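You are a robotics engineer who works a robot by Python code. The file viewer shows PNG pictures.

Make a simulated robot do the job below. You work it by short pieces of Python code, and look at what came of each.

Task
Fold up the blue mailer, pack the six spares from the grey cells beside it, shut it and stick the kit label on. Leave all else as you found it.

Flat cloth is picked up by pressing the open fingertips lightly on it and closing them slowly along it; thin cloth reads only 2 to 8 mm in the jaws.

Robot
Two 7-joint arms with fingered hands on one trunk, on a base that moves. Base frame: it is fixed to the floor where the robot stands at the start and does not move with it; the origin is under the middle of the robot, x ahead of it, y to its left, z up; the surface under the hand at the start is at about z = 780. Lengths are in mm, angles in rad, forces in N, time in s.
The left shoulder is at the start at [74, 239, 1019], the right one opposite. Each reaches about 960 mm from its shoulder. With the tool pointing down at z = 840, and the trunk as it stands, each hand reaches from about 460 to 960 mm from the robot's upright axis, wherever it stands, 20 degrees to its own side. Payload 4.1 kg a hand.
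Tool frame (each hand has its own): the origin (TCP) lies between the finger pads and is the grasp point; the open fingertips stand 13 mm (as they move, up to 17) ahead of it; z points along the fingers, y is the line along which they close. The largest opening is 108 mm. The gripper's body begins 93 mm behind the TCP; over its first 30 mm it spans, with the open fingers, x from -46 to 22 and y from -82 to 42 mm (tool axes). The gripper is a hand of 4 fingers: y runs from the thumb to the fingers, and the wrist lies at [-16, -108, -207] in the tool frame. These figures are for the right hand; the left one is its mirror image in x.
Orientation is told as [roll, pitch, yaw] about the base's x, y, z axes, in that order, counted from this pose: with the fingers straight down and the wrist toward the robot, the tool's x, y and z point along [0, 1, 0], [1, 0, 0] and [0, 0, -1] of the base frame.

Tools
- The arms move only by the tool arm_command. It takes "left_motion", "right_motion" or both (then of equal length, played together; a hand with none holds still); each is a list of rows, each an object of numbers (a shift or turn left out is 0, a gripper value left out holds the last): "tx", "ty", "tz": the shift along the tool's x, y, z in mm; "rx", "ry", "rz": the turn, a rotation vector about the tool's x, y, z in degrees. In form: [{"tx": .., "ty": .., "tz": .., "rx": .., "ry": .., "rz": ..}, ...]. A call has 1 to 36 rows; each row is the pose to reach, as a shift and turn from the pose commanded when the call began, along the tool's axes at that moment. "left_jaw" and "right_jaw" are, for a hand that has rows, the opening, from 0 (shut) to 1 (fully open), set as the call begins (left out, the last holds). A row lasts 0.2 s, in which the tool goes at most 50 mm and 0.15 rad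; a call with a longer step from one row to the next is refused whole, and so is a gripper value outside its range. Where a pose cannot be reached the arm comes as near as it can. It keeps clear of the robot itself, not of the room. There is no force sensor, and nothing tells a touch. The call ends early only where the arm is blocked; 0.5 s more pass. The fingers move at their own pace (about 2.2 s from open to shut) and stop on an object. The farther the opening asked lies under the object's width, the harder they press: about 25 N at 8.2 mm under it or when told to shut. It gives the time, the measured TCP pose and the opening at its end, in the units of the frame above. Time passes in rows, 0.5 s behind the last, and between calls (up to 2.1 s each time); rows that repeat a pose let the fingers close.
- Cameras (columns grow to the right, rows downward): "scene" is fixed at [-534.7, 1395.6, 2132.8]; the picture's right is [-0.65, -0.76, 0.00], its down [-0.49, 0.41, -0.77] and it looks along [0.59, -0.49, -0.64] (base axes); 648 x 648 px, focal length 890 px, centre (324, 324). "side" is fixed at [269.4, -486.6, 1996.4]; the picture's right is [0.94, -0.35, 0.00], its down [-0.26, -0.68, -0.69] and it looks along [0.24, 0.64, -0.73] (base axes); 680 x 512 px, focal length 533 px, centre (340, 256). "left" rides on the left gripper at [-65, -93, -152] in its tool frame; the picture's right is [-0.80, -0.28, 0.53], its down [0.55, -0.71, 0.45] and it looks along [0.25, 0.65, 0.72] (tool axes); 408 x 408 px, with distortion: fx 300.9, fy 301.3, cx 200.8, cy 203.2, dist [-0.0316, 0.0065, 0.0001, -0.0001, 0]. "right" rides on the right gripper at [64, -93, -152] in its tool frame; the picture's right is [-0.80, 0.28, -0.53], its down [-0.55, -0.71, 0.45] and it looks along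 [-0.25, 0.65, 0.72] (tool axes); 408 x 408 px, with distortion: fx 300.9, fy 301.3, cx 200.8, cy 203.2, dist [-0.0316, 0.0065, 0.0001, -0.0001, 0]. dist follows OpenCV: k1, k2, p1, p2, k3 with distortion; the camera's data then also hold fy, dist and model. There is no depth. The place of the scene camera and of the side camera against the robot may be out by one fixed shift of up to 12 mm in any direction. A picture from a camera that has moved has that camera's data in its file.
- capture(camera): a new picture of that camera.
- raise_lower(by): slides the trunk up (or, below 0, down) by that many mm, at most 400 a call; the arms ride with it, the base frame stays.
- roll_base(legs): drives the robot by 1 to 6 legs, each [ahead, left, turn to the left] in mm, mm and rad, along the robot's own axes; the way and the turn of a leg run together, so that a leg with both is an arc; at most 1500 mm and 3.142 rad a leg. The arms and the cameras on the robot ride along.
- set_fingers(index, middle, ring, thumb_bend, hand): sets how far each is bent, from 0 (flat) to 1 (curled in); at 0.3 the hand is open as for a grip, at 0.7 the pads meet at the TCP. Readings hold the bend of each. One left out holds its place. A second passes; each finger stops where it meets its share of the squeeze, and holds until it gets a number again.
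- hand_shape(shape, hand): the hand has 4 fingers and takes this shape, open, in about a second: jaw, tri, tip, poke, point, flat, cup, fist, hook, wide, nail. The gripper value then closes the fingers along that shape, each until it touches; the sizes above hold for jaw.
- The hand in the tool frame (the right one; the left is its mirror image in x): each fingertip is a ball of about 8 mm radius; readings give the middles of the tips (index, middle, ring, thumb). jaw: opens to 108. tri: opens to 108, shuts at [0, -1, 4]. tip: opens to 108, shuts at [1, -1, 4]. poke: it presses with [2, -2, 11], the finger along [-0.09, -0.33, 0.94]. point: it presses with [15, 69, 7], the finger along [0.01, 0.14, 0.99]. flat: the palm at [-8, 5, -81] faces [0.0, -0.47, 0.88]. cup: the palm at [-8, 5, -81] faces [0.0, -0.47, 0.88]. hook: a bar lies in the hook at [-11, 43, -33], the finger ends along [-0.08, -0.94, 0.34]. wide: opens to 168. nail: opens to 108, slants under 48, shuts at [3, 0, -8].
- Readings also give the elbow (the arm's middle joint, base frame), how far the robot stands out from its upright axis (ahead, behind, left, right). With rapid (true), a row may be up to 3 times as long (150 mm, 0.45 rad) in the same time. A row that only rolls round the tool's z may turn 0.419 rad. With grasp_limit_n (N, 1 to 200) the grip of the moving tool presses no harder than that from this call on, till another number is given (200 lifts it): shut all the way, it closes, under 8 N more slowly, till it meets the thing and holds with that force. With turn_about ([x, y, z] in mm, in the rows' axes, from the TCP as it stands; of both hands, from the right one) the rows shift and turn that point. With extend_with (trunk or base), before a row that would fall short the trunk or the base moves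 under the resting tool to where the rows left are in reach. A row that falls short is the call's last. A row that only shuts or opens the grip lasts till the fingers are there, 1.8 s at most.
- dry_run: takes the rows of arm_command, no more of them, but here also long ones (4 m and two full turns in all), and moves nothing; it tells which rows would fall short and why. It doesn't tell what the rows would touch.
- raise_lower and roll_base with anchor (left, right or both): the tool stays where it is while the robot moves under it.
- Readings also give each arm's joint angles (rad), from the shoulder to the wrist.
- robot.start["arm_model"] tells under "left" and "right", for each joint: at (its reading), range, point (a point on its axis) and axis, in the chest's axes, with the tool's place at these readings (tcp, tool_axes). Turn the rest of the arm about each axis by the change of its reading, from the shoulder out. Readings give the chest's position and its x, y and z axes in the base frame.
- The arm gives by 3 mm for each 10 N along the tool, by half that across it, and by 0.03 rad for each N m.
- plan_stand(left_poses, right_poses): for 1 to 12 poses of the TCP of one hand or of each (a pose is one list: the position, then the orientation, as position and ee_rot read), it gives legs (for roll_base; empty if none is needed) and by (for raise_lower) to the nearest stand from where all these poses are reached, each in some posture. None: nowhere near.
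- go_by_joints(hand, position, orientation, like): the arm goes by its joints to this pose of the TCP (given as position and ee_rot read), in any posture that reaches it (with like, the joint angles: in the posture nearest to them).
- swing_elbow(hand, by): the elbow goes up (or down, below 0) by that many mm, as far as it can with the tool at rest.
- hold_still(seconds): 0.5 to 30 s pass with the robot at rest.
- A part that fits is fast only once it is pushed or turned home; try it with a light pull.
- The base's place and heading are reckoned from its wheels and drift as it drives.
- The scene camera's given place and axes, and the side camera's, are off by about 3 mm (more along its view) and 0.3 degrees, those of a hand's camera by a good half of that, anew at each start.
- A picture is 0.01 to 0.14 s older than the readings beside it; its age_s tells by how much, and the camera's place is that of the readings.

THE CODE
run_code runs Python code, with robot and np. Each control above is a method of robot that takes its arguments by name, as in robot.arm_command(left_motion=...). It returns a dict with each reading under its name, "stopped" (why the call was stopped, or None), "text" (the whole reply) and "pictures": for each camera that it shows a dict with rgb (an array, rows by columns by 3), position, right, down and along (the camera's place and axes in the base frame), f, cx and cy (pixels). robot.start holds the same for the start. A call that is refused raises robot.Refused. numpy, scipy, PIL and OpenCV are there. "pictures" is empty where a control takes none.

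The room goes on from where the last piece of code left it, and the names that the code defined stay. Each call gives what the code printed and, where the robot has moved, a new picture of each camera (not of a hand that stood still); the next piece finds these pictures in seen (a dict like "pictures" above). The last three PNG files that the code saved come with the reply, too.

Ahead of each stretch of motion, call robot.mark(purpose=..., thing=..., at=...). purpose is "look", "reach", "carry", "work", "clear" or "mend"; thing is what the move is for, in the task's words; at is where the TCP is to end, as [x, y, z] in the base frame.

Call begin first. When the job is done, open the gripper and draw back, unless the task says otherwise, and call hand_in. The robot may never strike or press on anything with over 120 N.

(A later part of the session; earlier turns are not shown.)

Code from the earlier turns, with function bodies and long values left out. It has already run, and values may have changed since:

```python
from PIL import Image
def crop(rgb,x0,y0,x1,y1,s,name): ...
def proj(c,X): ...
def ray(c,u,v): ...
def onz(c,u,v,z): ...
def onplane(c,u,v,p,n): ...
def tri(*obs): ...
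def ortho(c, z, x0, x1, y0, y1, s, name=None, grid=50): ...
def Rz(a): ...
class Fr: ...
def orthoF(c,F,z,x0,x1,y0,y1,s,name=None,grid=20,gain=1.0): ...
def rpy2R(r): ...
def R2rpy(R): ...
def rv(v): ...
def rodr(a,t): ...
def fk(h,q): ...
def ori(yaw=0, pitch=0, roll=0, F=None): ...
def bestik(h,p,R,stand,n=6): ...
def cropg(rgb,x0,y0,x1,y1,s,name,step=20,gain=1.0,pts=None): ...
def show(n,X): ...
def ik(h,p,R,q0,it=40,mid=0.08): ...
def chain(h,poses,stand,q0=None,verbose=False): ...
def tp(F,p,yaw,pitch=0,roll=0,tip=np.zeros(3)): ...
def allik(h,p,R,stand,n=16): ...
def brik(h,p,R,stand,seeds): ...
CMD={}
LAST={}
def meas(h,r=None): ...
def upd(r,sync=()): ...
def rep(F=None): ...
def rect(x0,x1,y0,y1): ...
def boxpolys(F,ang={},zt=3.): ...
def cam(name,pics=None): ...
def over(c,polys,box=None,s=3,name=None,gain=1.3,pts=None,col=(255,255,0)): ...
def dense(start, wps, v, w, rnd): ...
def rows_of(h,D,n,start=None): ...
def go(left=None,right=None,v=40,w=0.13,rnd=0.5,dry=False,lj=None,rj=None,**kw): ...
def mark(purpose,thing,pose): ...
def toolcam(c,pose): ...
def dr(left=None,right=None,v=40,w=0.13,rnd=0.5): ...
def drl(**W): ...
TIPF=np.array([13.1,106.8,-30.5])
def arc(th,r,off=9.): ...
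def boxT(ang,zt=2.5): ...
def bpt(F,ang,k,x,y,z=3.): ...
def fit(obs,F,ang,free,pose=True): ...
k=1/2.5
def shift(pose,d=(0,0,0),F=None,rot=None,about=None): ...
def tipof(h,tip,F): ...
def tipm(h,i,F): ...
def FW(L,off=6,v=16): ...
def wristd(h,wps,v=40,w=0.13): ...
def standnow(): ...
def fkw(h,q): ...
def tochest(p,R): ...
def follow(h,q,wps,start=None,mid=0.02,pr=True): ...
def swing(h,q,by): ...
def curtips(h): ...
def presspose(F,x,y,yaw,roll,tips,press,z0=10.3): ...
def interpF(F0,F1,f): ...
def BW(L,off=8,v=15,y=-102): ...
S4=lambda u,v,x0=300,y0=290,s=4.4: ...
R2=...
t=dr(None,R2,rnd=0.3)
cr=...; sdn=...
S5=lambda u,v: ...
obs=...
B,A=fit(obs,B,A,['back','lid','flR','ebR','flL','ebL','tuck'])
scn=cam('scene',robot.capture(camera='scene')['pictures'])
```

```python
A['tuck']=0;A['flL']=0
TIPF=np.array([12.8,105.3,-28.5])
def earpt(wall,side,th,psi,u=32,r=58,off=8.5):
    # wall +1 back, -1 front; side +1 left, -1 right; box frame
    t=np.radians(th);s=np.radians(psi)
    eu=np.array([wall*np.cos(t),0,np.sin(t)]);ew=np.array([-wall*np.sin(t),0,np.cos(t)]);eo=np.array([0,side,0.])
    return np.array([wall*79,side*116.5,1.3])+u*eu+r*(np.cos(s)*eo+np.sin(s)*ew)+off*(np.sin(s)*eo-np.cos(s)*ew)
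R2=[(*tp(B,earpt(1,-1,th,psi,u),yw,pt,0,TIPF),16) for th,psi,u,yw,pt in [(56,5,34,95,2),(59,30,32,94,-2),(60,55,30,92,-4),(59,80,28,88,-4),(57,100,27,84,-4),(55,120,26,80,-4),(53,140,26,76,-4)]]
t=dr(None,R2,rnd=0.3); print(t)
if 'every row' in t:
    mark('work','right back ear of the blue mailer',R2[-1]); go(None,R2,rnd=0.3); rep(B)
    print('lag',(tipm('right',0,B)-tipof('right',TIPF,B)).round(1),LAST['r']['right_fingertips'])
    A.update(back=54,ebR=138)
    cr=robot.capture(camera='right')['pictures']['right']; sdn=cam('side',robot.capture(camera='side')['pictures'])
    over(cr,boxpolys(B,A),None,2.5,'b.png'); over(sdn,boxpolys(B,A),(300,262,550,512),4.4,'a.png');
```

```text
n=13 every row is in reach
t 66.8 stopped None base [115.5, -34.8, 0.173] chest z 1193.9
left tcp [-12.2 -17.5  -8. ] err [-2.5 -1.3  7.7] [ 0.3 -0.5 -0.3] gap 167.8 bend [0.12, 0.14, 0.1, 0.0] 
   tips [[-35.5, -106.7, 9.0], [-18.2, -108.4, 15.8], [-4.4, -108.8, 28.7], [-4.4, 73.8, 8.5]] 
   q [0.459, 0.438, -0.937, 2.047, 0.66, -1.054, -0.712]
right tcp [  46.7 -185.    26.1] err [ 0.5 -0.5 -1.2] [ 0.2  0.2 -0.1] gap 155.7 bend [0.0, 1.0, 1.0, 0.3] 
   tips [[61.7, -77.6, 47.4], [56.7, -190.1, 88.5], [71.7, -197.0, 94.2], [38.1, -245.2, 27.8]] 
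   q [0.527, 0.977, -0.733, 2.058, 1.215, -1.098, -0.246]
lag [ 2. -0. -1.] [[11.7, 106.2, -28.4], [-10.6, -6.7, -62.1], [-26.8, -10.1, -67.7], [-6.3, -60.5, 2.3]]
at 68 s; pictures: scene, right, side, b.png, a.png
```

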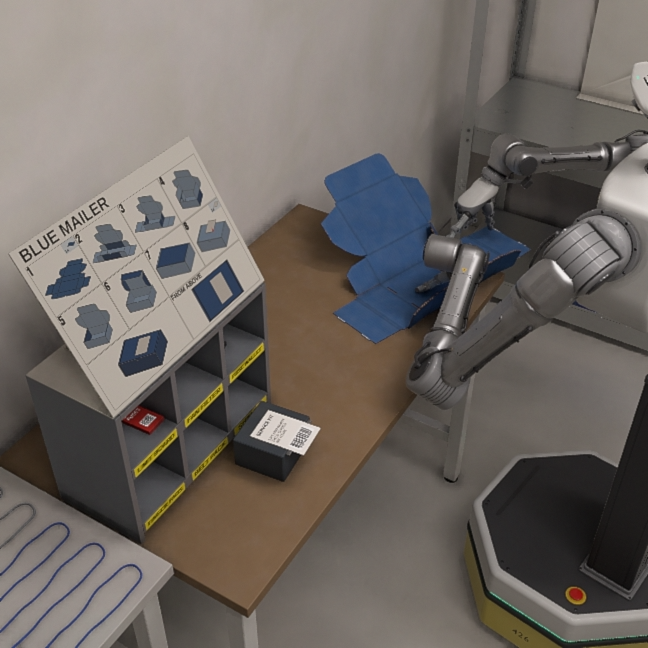

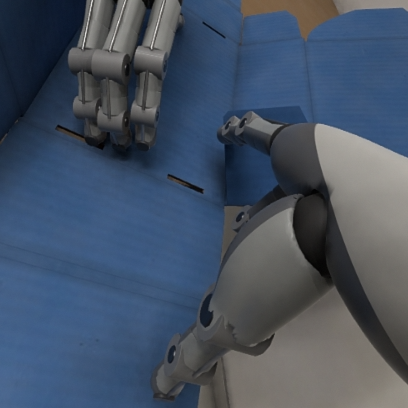

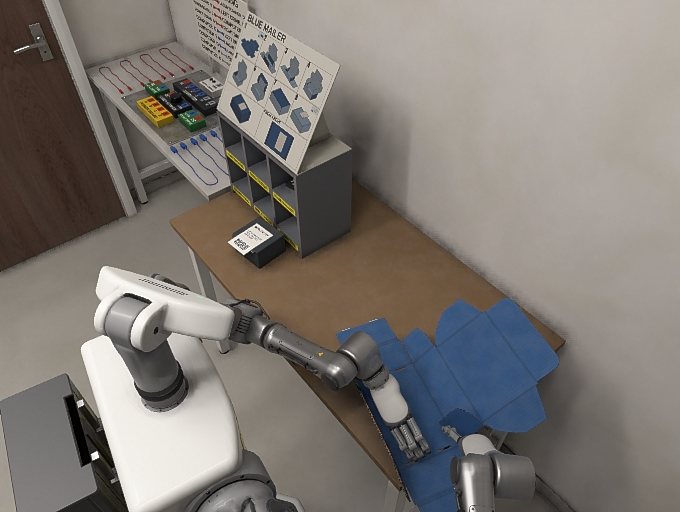

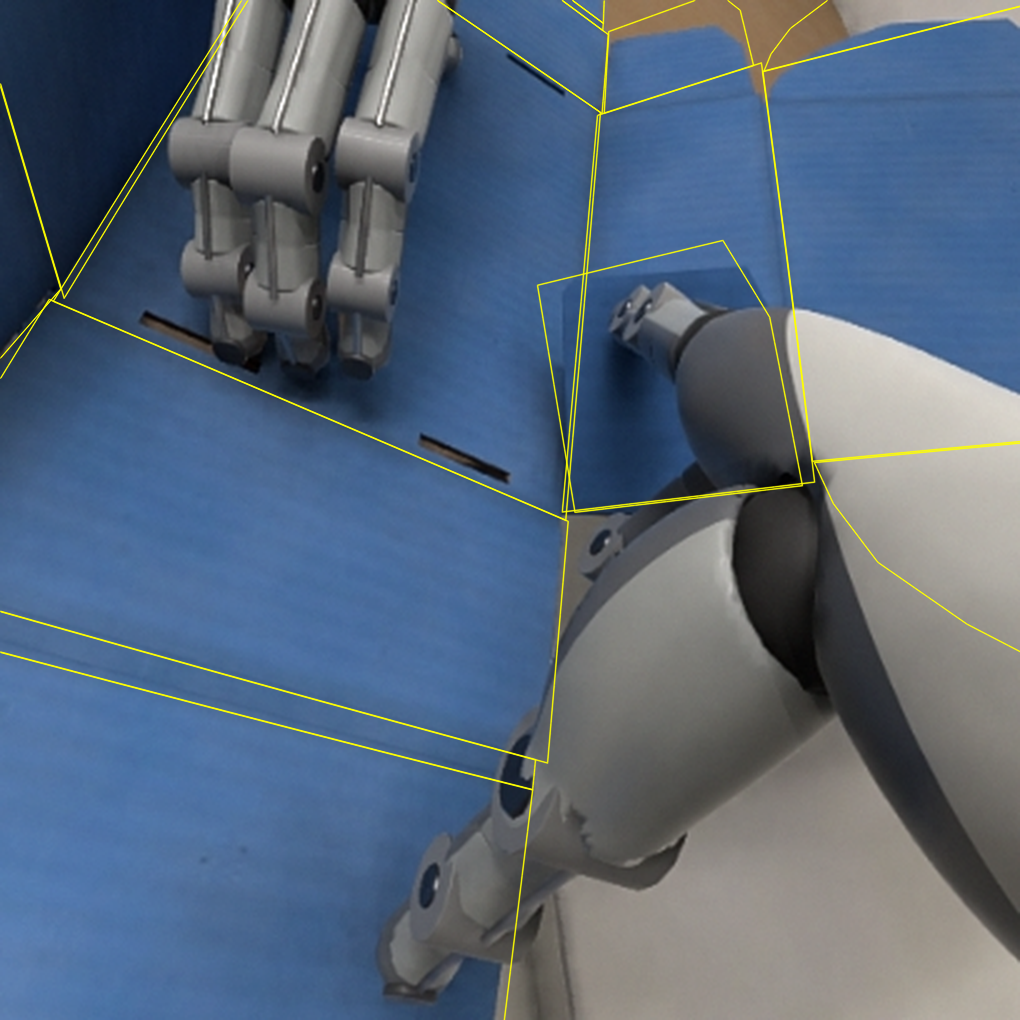

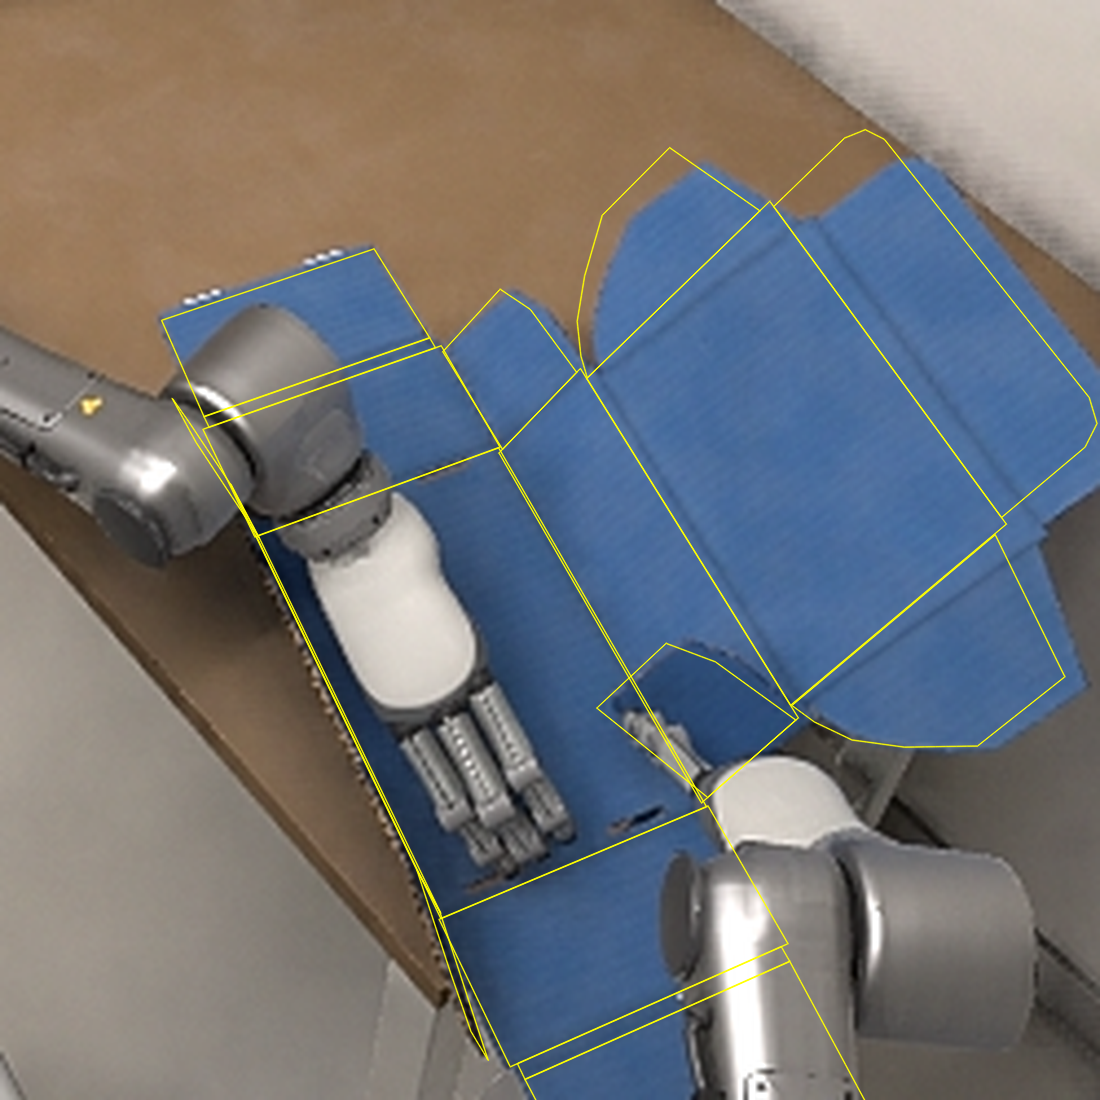

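```python
obs=[(cr,'floor',(26,-113),(420*k,440*k)),(cr,'floor',(58,-113),(509*k,478*k)),(cr,'floor',(-58,-113),(142*k,316*k)),(cr,'floor',(58,113),(563*k,93*k)),
(cr,'ebR',(141,-191.5,0),(733*k,267*k)),(cr,'ebR',(82.5,-191.5,0),(562*k,283*k)),(cr,'back',(157,116.5,3),(760*k,92*k)),
(sdn,'flL',(282,178.5),S5(705,161)),(sdn,'flR',(282,-178.5),S5(1085,686)),(sdn,'lid',(312,109),S5(818,217)),(sdn,'lid',(312,-109),S5(1048,535)),(sdn,'inL',(73.5,281),S5(370,247)),(sdn,'ebR',(141,-191.5),S5(683,640))]
B,A=fit(obs,B,A,['back','lid','ebR'])
R2=[(*tp(B,earpt(1,-1,th,psi,u,60),yw,pt,0,TIPF),10) for th,psi,u,yw,pt in [(49,145,17,73,-9),(49,158,14,70,-12),(48,170,13,68,-14)]]
t=dr(None,R2,rnd=0.3); print(t)
if 'every row' in t:
    mark('work','right back ear of the blue mailer',R2[-1]); go(None,R2,rnd=0.3); rep(B)
    print('lag',(tipm('right',0,B)-tipof('right',TIPF,B)).round(1),LAST['r']['right_fingertips'])
    A.update(back=46,ebR=162)
    cr=robot.capture(camera='right')['pictures']['right']; sdn=cam('side',robot.capture(camera='side')['pictures'])
    over(cr,boxpolys(B,A),None,2.5,'b.png'); over(sdn,boxpolys(B,A),(330,262,580,512),4.4,'a.png');
```

```text
Fr(639.2,26.6,1.29,780.0) {'front': 74.8, 'efL': -7.0, 'efR': -8.0, 'back': 44.2, 'flR': -18.0, 'lid': -6.5, 'ebR': 143.4, 'flL': 0.0, 'ebL': 2.3, 'tuck': 0.0} res [0.5, -0.2, 0.2, 0.1, -0.3, 0.0, -0.0, 0.5, 5.8, -1.1, -0.3, -0.3, 0.1, -1.1, -0.1, 1.1, 1.0, 1.2, -3.1, 1.1, -1.5, 0.6, 1.1, 0.7, 1.2, -3.6]
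n=5 every row is in reach
t 69.1 stopped None base [115.5, -34.8, 0.173] chest z 1193.9
left tcp [-10.8 -17.4  -7.8] err [-2.5 -1.1  7.9] [ 0.2 -0.5 -0.3] gap 167.6 bend [0.12, 0.14, 0.1, 0.0] 
   tips [[-33.7, -106.3, 7.3], [-16.6, -108.3, 16.2], [-2.9, -108.7, 29.1], [-3.2, 73.9, 8.5]] 
   q [0.459, 0.438, -0.935, 2.047, 0.66, -1.054, -0.71]
right tcp [  43.6 -166.2   23.3] err [-1.1 -1.4  1.9] [-0.1 -0.  -0.1] gap 149.4 bend [0.03, 1.0, 1.0, 0.3] 
   tips [[73.7, -66.4, 20.1], [56.6, -162.2, 85.2], [70.9, -170.0, 91.4], [27.2, -223.4, 35.8]] 
   q [0.613, 0.887, -0.827, 2.059, 1.037, -1.288, 0.042]
lag [-0.  -7.5 -3.4] [[9.7, 101.4, -22.2], [-10.6, -6.7, -62.1], [-26.8, -10.1, -67.7], [-6.3, -60.5, 2.3]]
at 69 s; pictures: scene, right, side, b.png, a.png
```

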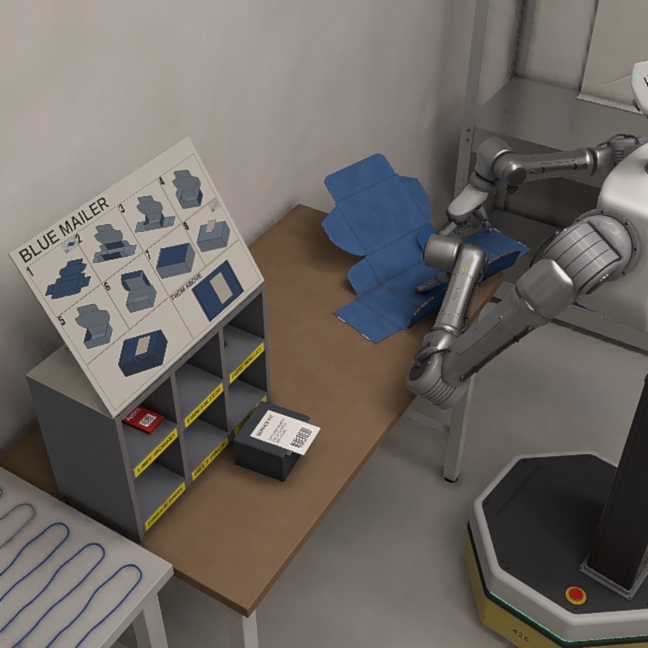

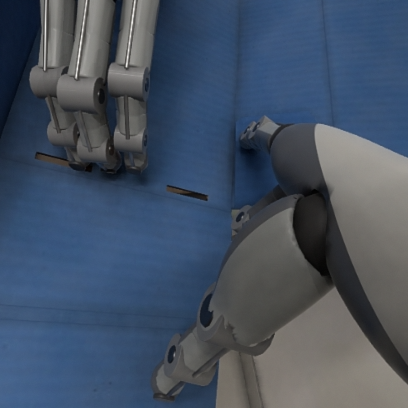

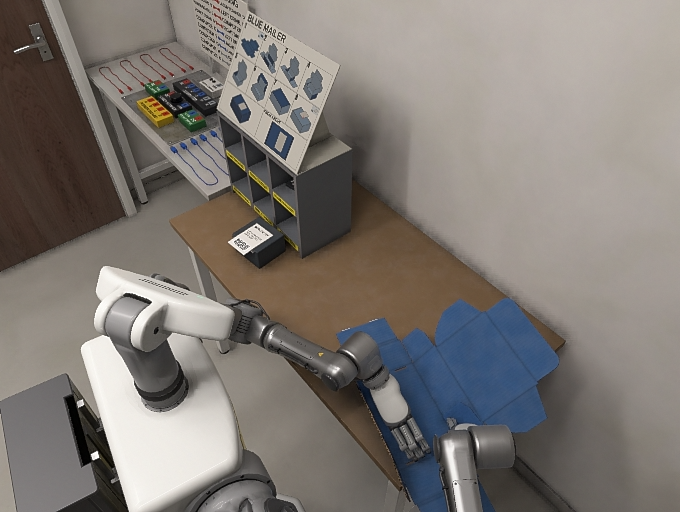

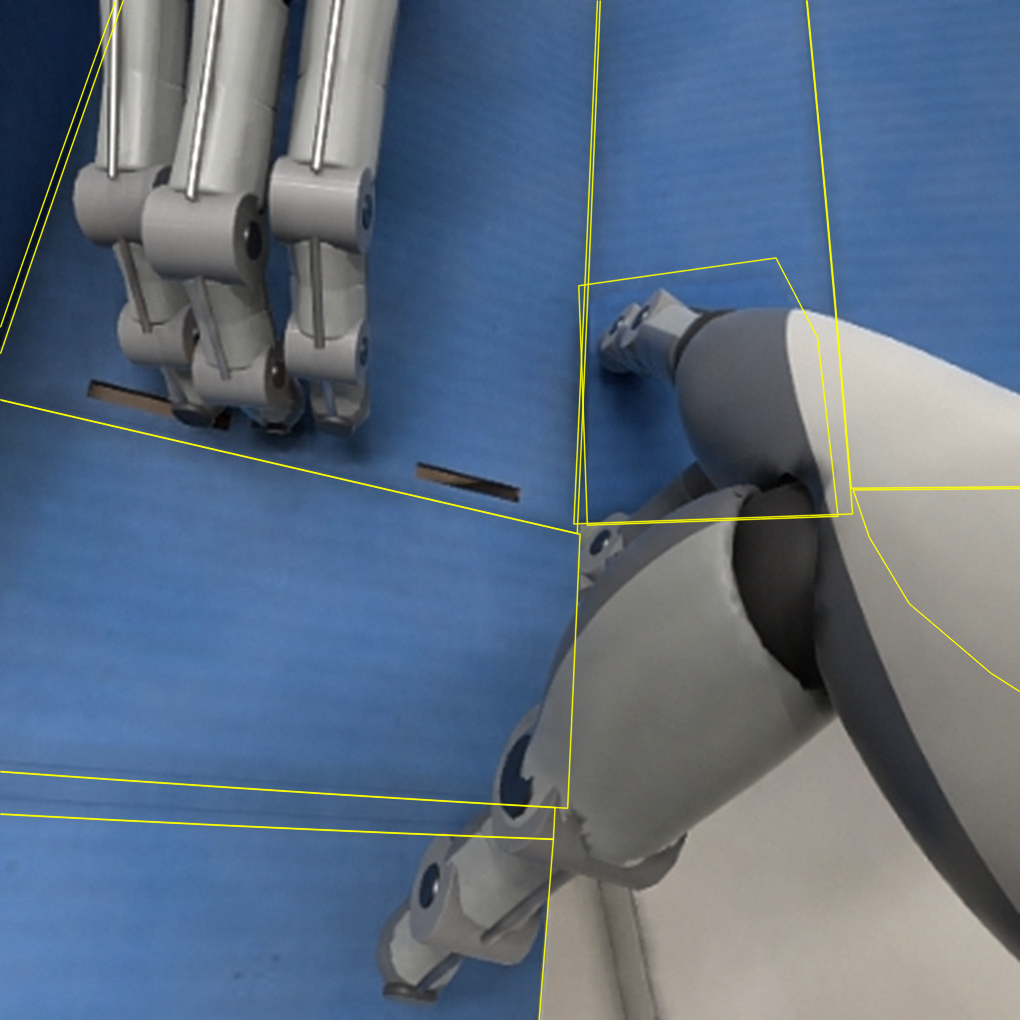

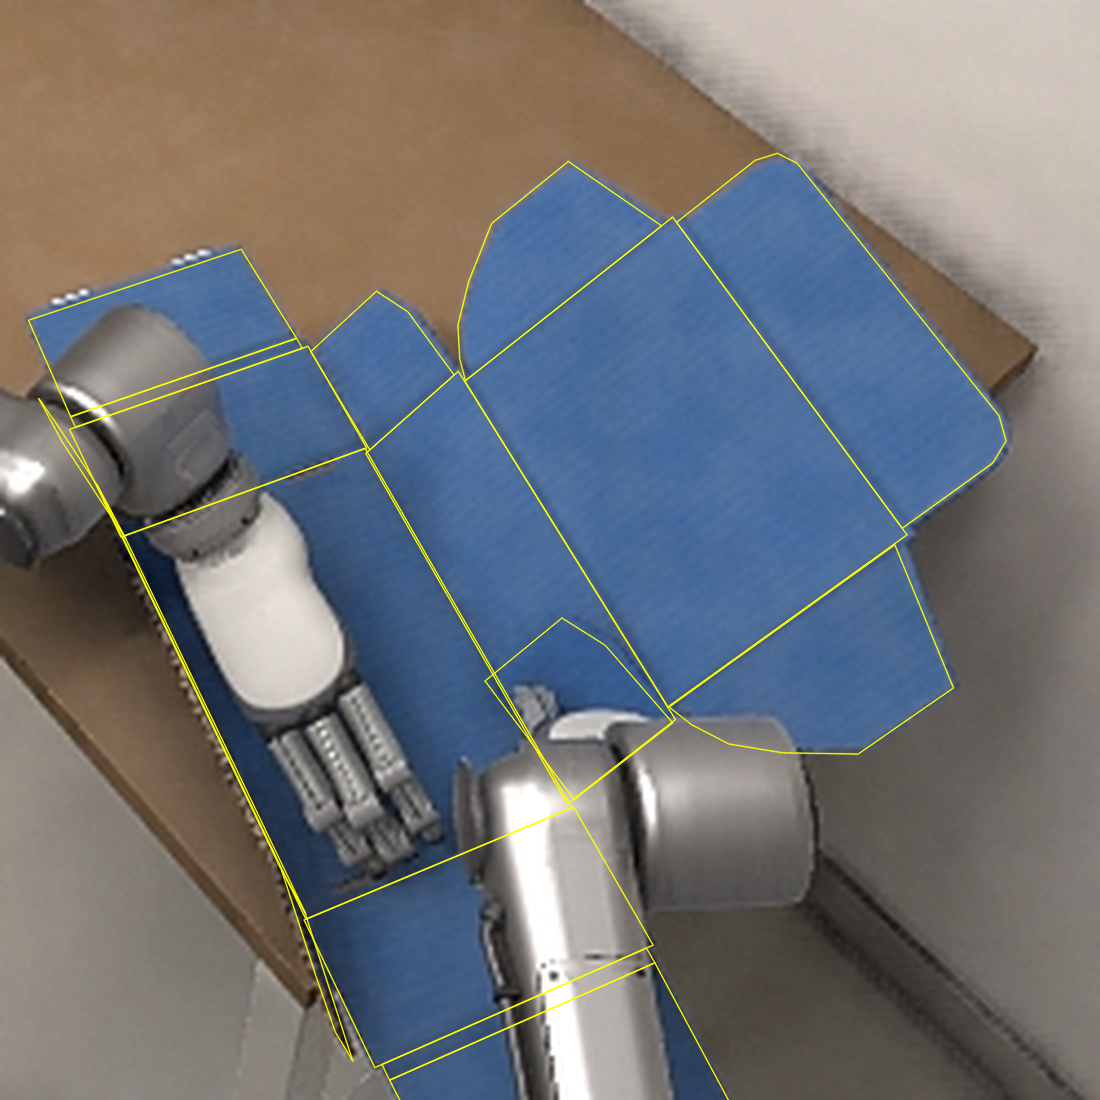

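```python
def enh(rgb,box,s,name,lo=1,hi=99):
    a=np.asarray(rgb).astype(float)[box[1]:box[3],box[0]:box[2]]; g=a[...,2]; l,h=np.percentile(g,[lo,hi])
    a=np.clip((a-l*0.9)/(h-l*0.9),0,1)*255
    Image.fromarray(a.astype(np.uint8)).resize((int(a.shape[1]*s),int(a.shape[0]*s)),Image.LANCZOS).save(name)
enh(cr['rgb'],(210,70,350,220),6,'c.png')
R2=[(*tp(B,earpt(1,-1,th,psi,u,r_,10),yw,pt,0,TIPF),22) for th,psi,u,r_,yw,pt in [(50,150,16,60,70,-12),(53,120,20,60,73,-9),(55,90,22,60,76,-7),(56,62,22,64,80,-7)]]
mark('clear','right back ear of the blue mailer',R2[-1]); go(None,R2,rnd=0.3); rep(B)
A.update(back=54,ebR=85,lid=-4)
cr=robot.capture(camera='right')['pictures']['right']; sdn=cam('side',robot.capture(camera='side')['pictures'])
over(cr,boxpolys(B,A),None,2.5,'b.png'); over(sdn,boxpolys(B,A),(330,262,580,512),4.4,'a.png');
```

```text
t 71.9 stopped None base [115.6, -34.8, 0.173] chest z 1193.9
left tcp [-10.7 -17.6  -8.1] err [-2.4 -1.3  7.6] [ 0.3 -0.5 -0.3] gap 167.9 bend [0.12, 0.14, 0.1, 0.0] 
   tips [[-33.9, -107.1, 8.2], [-16.5, -108.5, 15.7], [-2.8, -109.0, 28.6], [-3.1, 73.7, 8.4]] 
   q [0.459, 0.438, -0.937, 2.047, 0.658, -1.056, -0.71]
right tcp [  43.  -265.5   33.6] err [ 0.8 -1.5  0.5] [-0.  -0.1 -0.3] gap 153.8 bend [0.0, 1.0, 1.0, 0.3] 
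   tips [[49.3, -159.1, 47.4], [53.5, -266.5, 96.1], [68.9, -272.0, 102.1], [38.4, -326.0, 38.7]] 
   q [0.48, 1.136, -0.679, 2.053, 1.384, -1.096, -0.445]
at 72 s; pictures: scene, right, side, c.png, b.png, a.png
```

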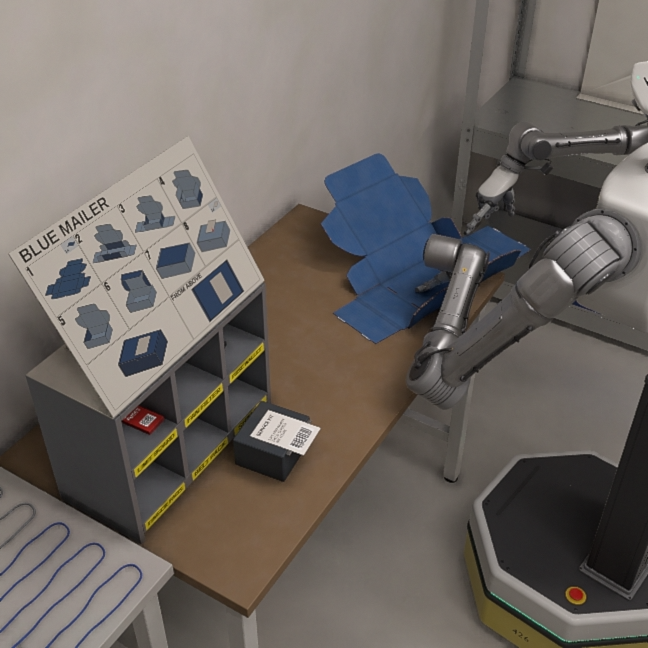

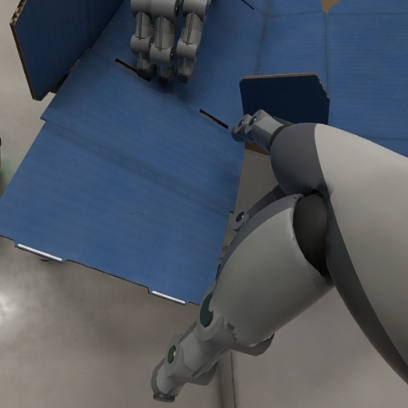

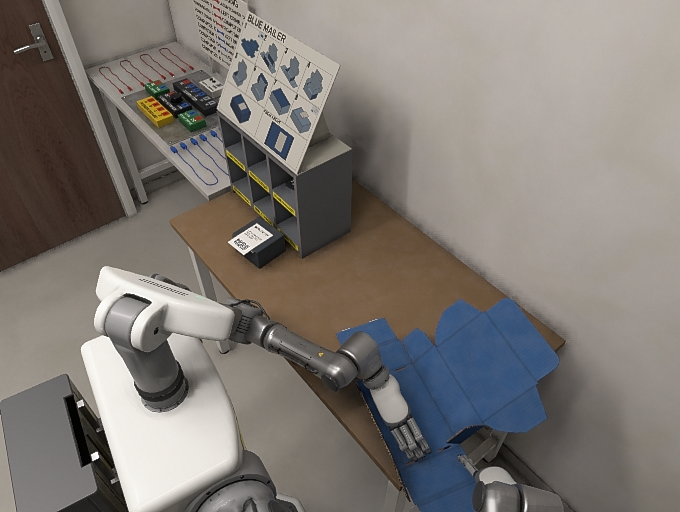

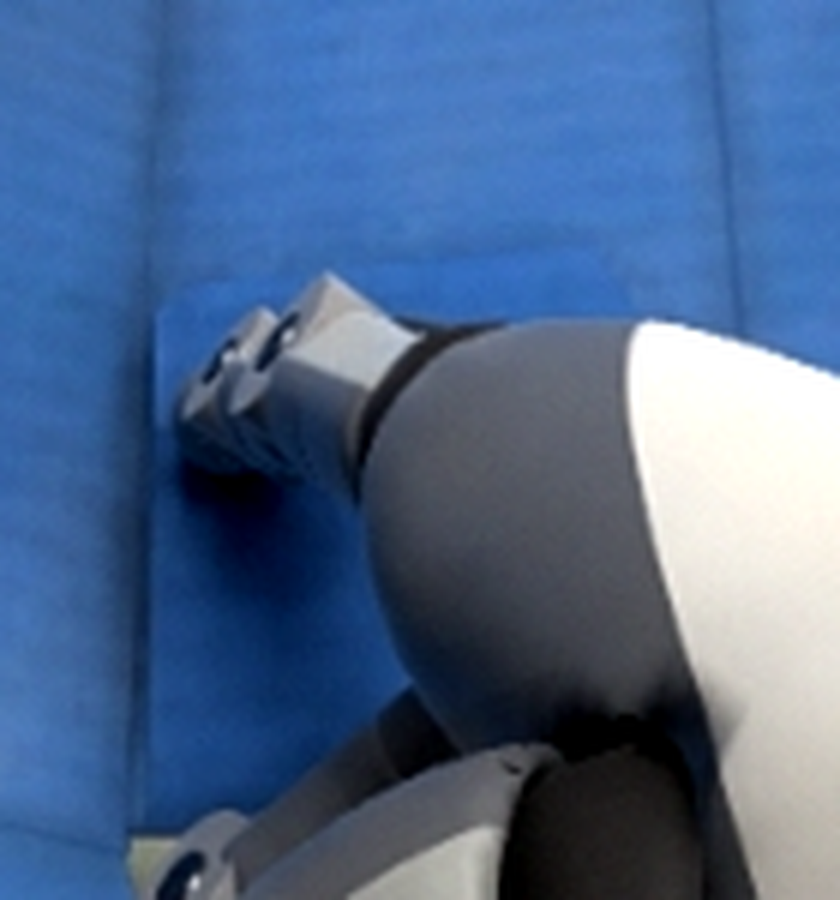

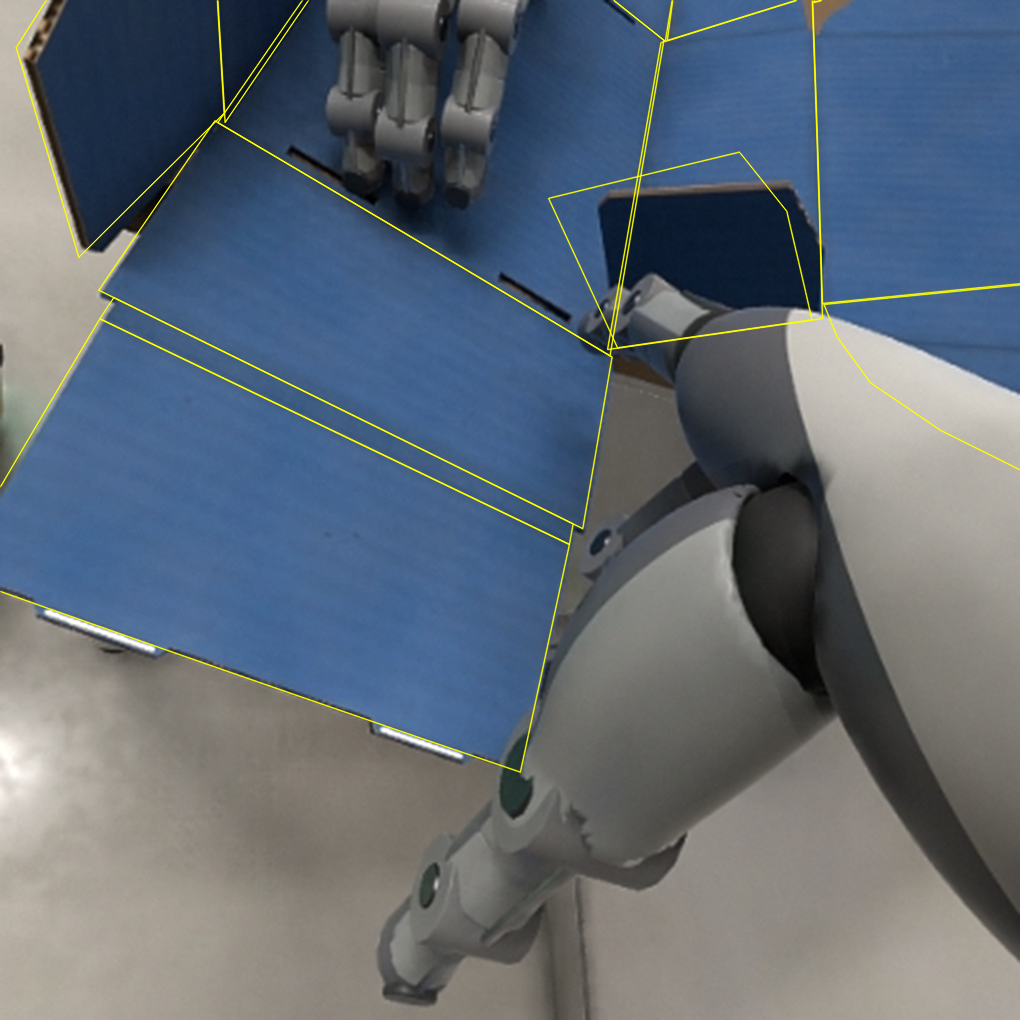

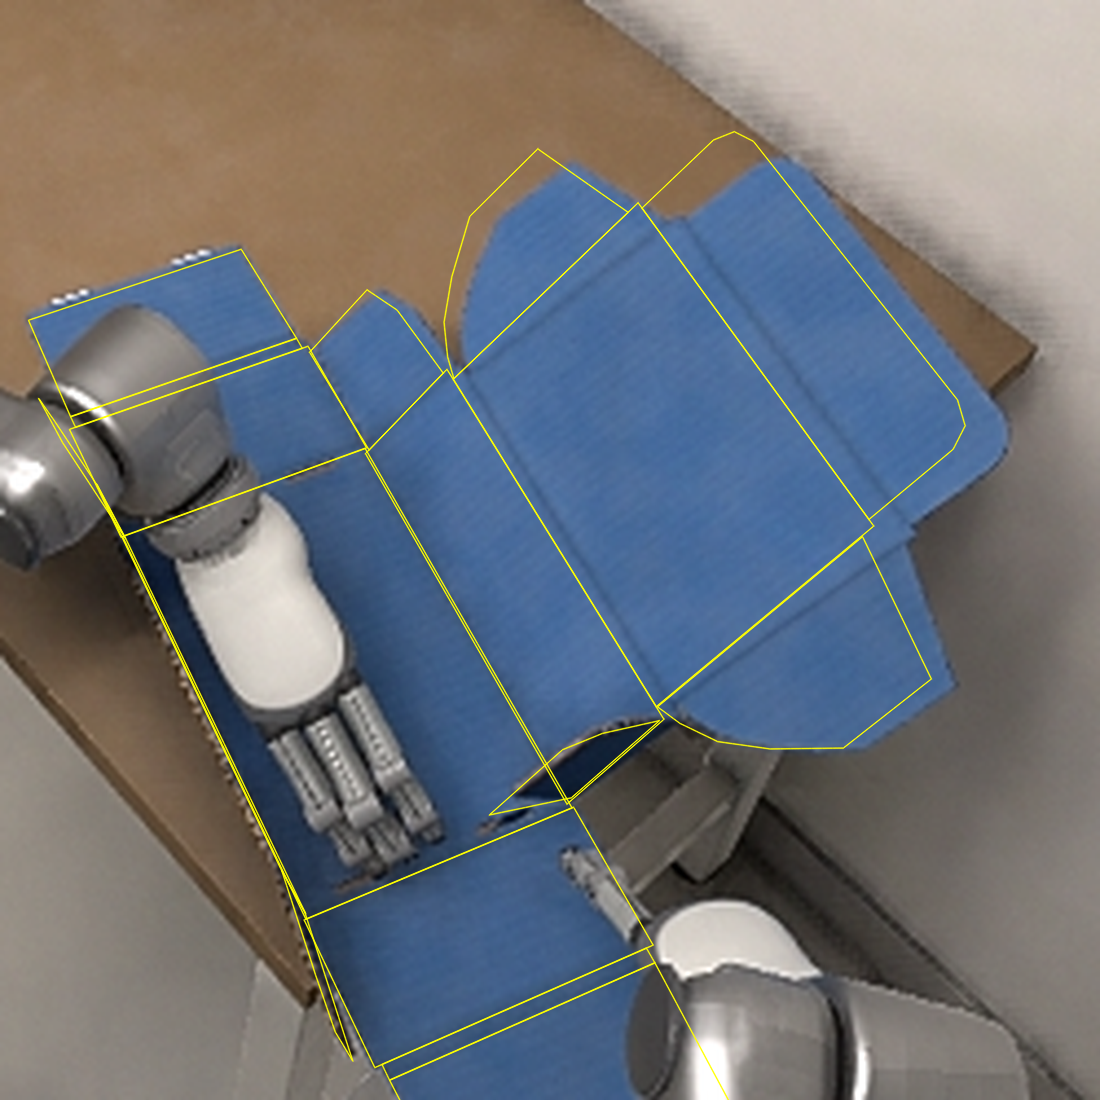

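```python
S6=lambda u,v:(330+u/4.4,262+v/4.4)
obs=[(cr,'floor',(26,-113),(500*k,276*k)),(cr,'floor',(58,-113),(569*k,318*k)),(cr,'floor',(-58,-113),(290*k,150*k)),(cr,'inR',(73.5,-281),(520*k,770*k)),(cr,'outR',(-80,-198),(100*k,294*k)),
(cr,'ebR',(141,-191.5,1.5),(792*k,186*k)),(cr,'ebR',(87,-191.5,1.5),(612*k,193*k)),(cr,'back',(157,116.5,3),(812*k,34*k)),(cr,'efR',(-141,-191.5,1.5),(28*k,60*k)),(cr,'efR',(-87,-191.5,1.5),(85*k,245*k)),
(sdn,'flL',(282,178.5),S6(573,161)),(sdn,'flR',(282,-178.5),S6(955,686)),(sdn,'lid',(312,109),S6(686,217)),(sdn,'lid',(312,-109),S6(916,535)),(sdn,'inL',(73.5,281),S6(238,247))]
B,A=fit(obs,B,A,['back','lid','ebR','front','efR'])
TW=np.array([[-8,91,-19],[9.9,91.8,-18.4],[28.1,91.8,-23.2],[10.9,-91.0,-16.2]])
Lp=presspose(B,18,17,-90,8,TW,9)
Lw=[shift(CMD['left'],(2,2,22),B),shift(Lp,(0,0,20),B),(*Lp,10)]
R1=[tp(B,p,yw,-8,0,TIPF) for p,yw in [((15,-212,52),82),((-70,-224,42),82),((-112,-208,30),82),((-110,-178,26),82)]]
R2=[(*tp(B,earpt(-1,-1,th,psi,u,59),yw,pt,0,TIPF),16) for th,psi,u,yw,pt in [(76,0,24,82,-8),(78,30,20,84,-10),(78,60,16,88,-12),(76,90,13,92,-13),(73,115,13,97,-14),(71,140,13,102,-14),(70,160,13,106,-15),(70,173,13,108,-15)]]
t=dr(Lw,R1+R2,rnd=0.3); print(t)
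if 'every row' in t:
    mark('reach','right front ear of the blue mailer',R1[-1]); go(Lw,R1,v=30,rnd=0.35); rep(B)
    cr=robot.capture(camera='right')['pictures']['right']; sdn=cam('side',robot.capture(camera='side')['pictures'])
    over(cr,boxpolys(B,A),None,2.5,'b.png'); over(sdn,boxpolys(B,A),(330,262,580,512),4.4,'a.png');
```

```text
Fr(640.1,26.6,1.29,780.0) {'front': 75.0, 'efL': -7.0, 'efR': -5.5, 'back': 42.4, 'flR': -18.0, 'lid': -3.4, 'ebR': 86.0, 'flL': 0.0, 'ebL': 2.3, 'tuck': 0.0} res [-0.0, -0.2, 0.4, 0.0, -0.8, -0.7, 0.8, 0.8, 0.5, -0.9, 2.1, -0.4, 0.0, 0.4, 0.0, -2.7, 0.4, -1.9, -0.2, 1.2, 0.4, 0.8, 1.2, 0.8, -2.6, 0.7, -1.1, 0.2, 1.5, 0.5]
n=21 every row is in reach
t 74.3 stopped None base [115.5, -34.7, 0.173] chest z 1194.1
left tcp [ 17.4  16.9 -10.5] err [-0.6 -0.1  5.8] [ 0.1 -0.5  0. ] gap 167.9 bend [0.11, 0.14, 0.1, 0.0] 
   tips [[6.5, -75.1, 7.5], [24.5, -75.2, 10.8], [41.8, -74.9, 16.5], [25.8, 107.9, 7.2]] 
   q [0.641, 0.452, -0.853, 1.854, 1.058, -1.227, -0.646]
right tcp [-111.4 -287.4   14.1] err [ 1.  -0.5  1.7] [-0.1 -0.1  0.1] gap 153.7 bend [0.0, 1.0, 1.0, 0.3] 
   tips [[-109.7, -180.6, 24.9], [-100.7, -286.8, 76.5], [-85.0, -291.6, 82.6], [-113.4, -348.0, 20.3]] 
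   q [0.105, 1.323, -0.641, 2.44, 1.145, -0.948, -0.309]
at 74 s; pictures: scene, right, left, side, b.png, a.png
```

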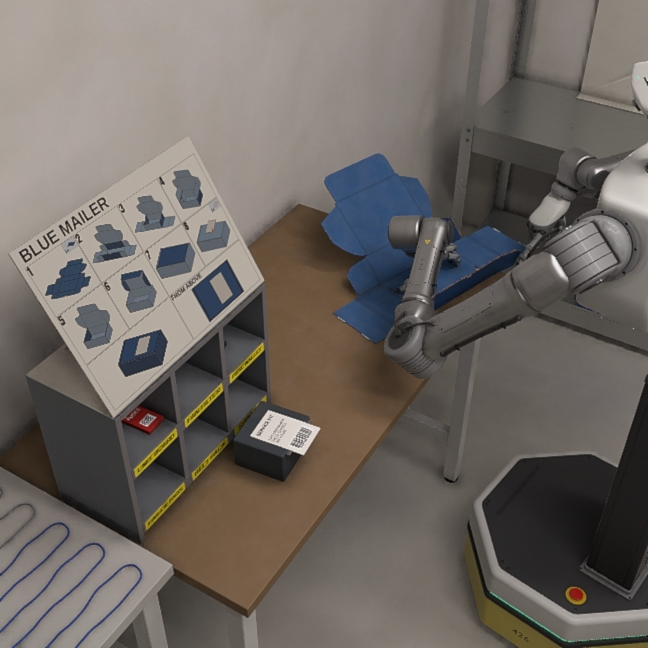

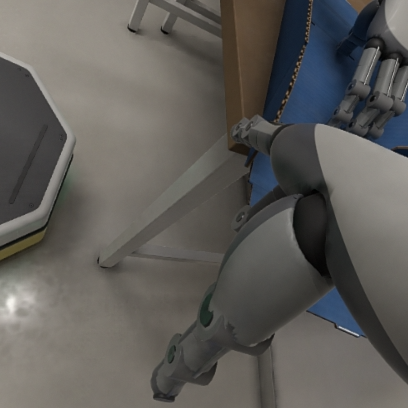

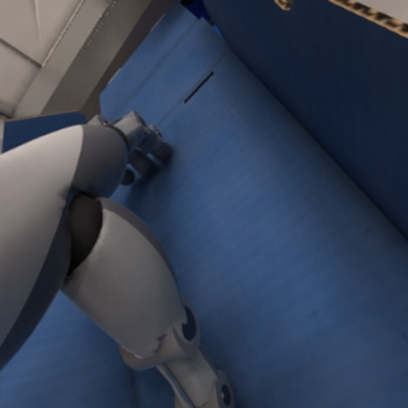

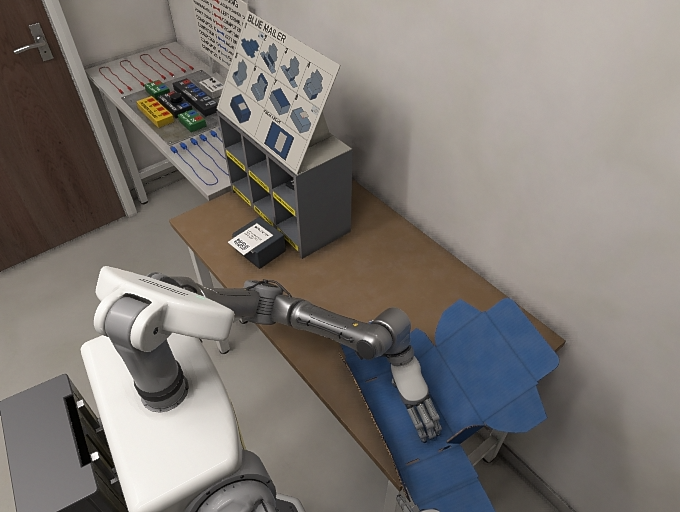

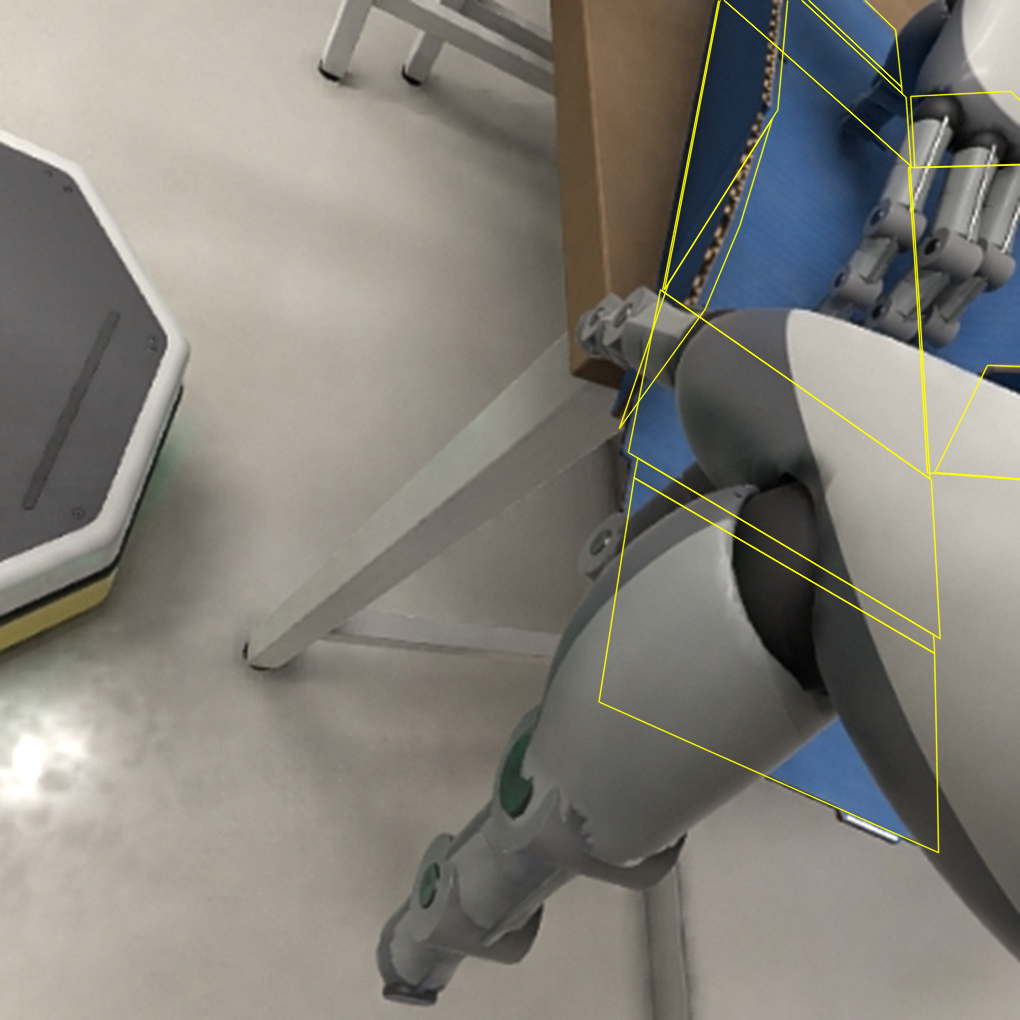

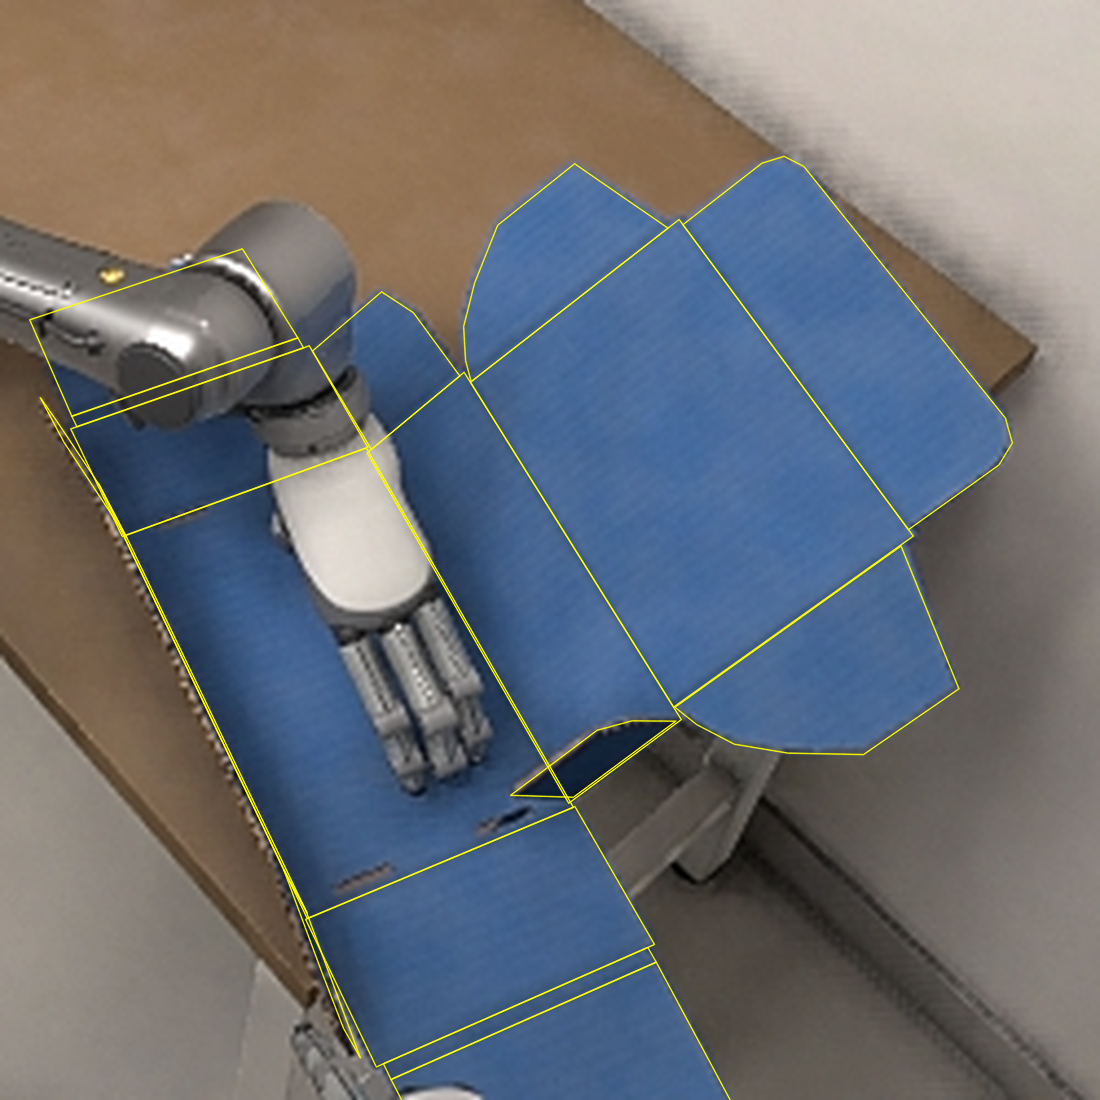

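```python
mark('work','right front ear of the blue mailer',R2[-1]); go(None,R2,rnd=0.3); rep(B)
print('lag',(tipm('right',0,B)-tipof('right',TIPF,B)).round(1))
A.update(front=70,efR=170)
cr=robot.capture(camera='right')['pictures']['right']; cl=robot.capture(camera='left')['pictures']['left']
over(cr,boxpolys(B,A),None,2.5,'b.png',gain=1.8); over(cl,boxpolys(B,A),None,2.5,'a.png',gain=1.8);
```

```text
t 78.5 stopped None base [115.6, -34.8, 0.173] chest z 1194.4
left tcp [16.9 15.9 -9.4] err [-1.1 -1.1  6.9] [-0.1 -0.5  0.1] gap 167.9 bend [0.12, 0.14, 0.1, 0.0] 
   tips [[5.2, -75.2, 8.5], [24.1, -76.1, 10.6], [41.5, -75.8, 17.8], [25.1, 107.0, 8.1]] 
   q [0.641, 0.45, -0.852, 1.857, 1.056, -1.225, -0.641]
right tcp [ -22.  -158.7   19.7] err [0.9 0.  1.1] [-0.  -0.  -0.4] gap 159.0 bend [0.0, 1.0, 1.0, 0.3] 
   tips [[-71.7, -57.4, 21.8], [-14.8, -146.4, 81.4], [1.2, -143.2, 87.7], [1.9, -213.1, 33.1]] 
   q [0.658, 0.92, -0.911, 2.166, 1.274, -1.339, -0.538]
lag [-2.9  1.6  2.9]
at 79 s; pictures: scene, right, side, b.png, a.png
```

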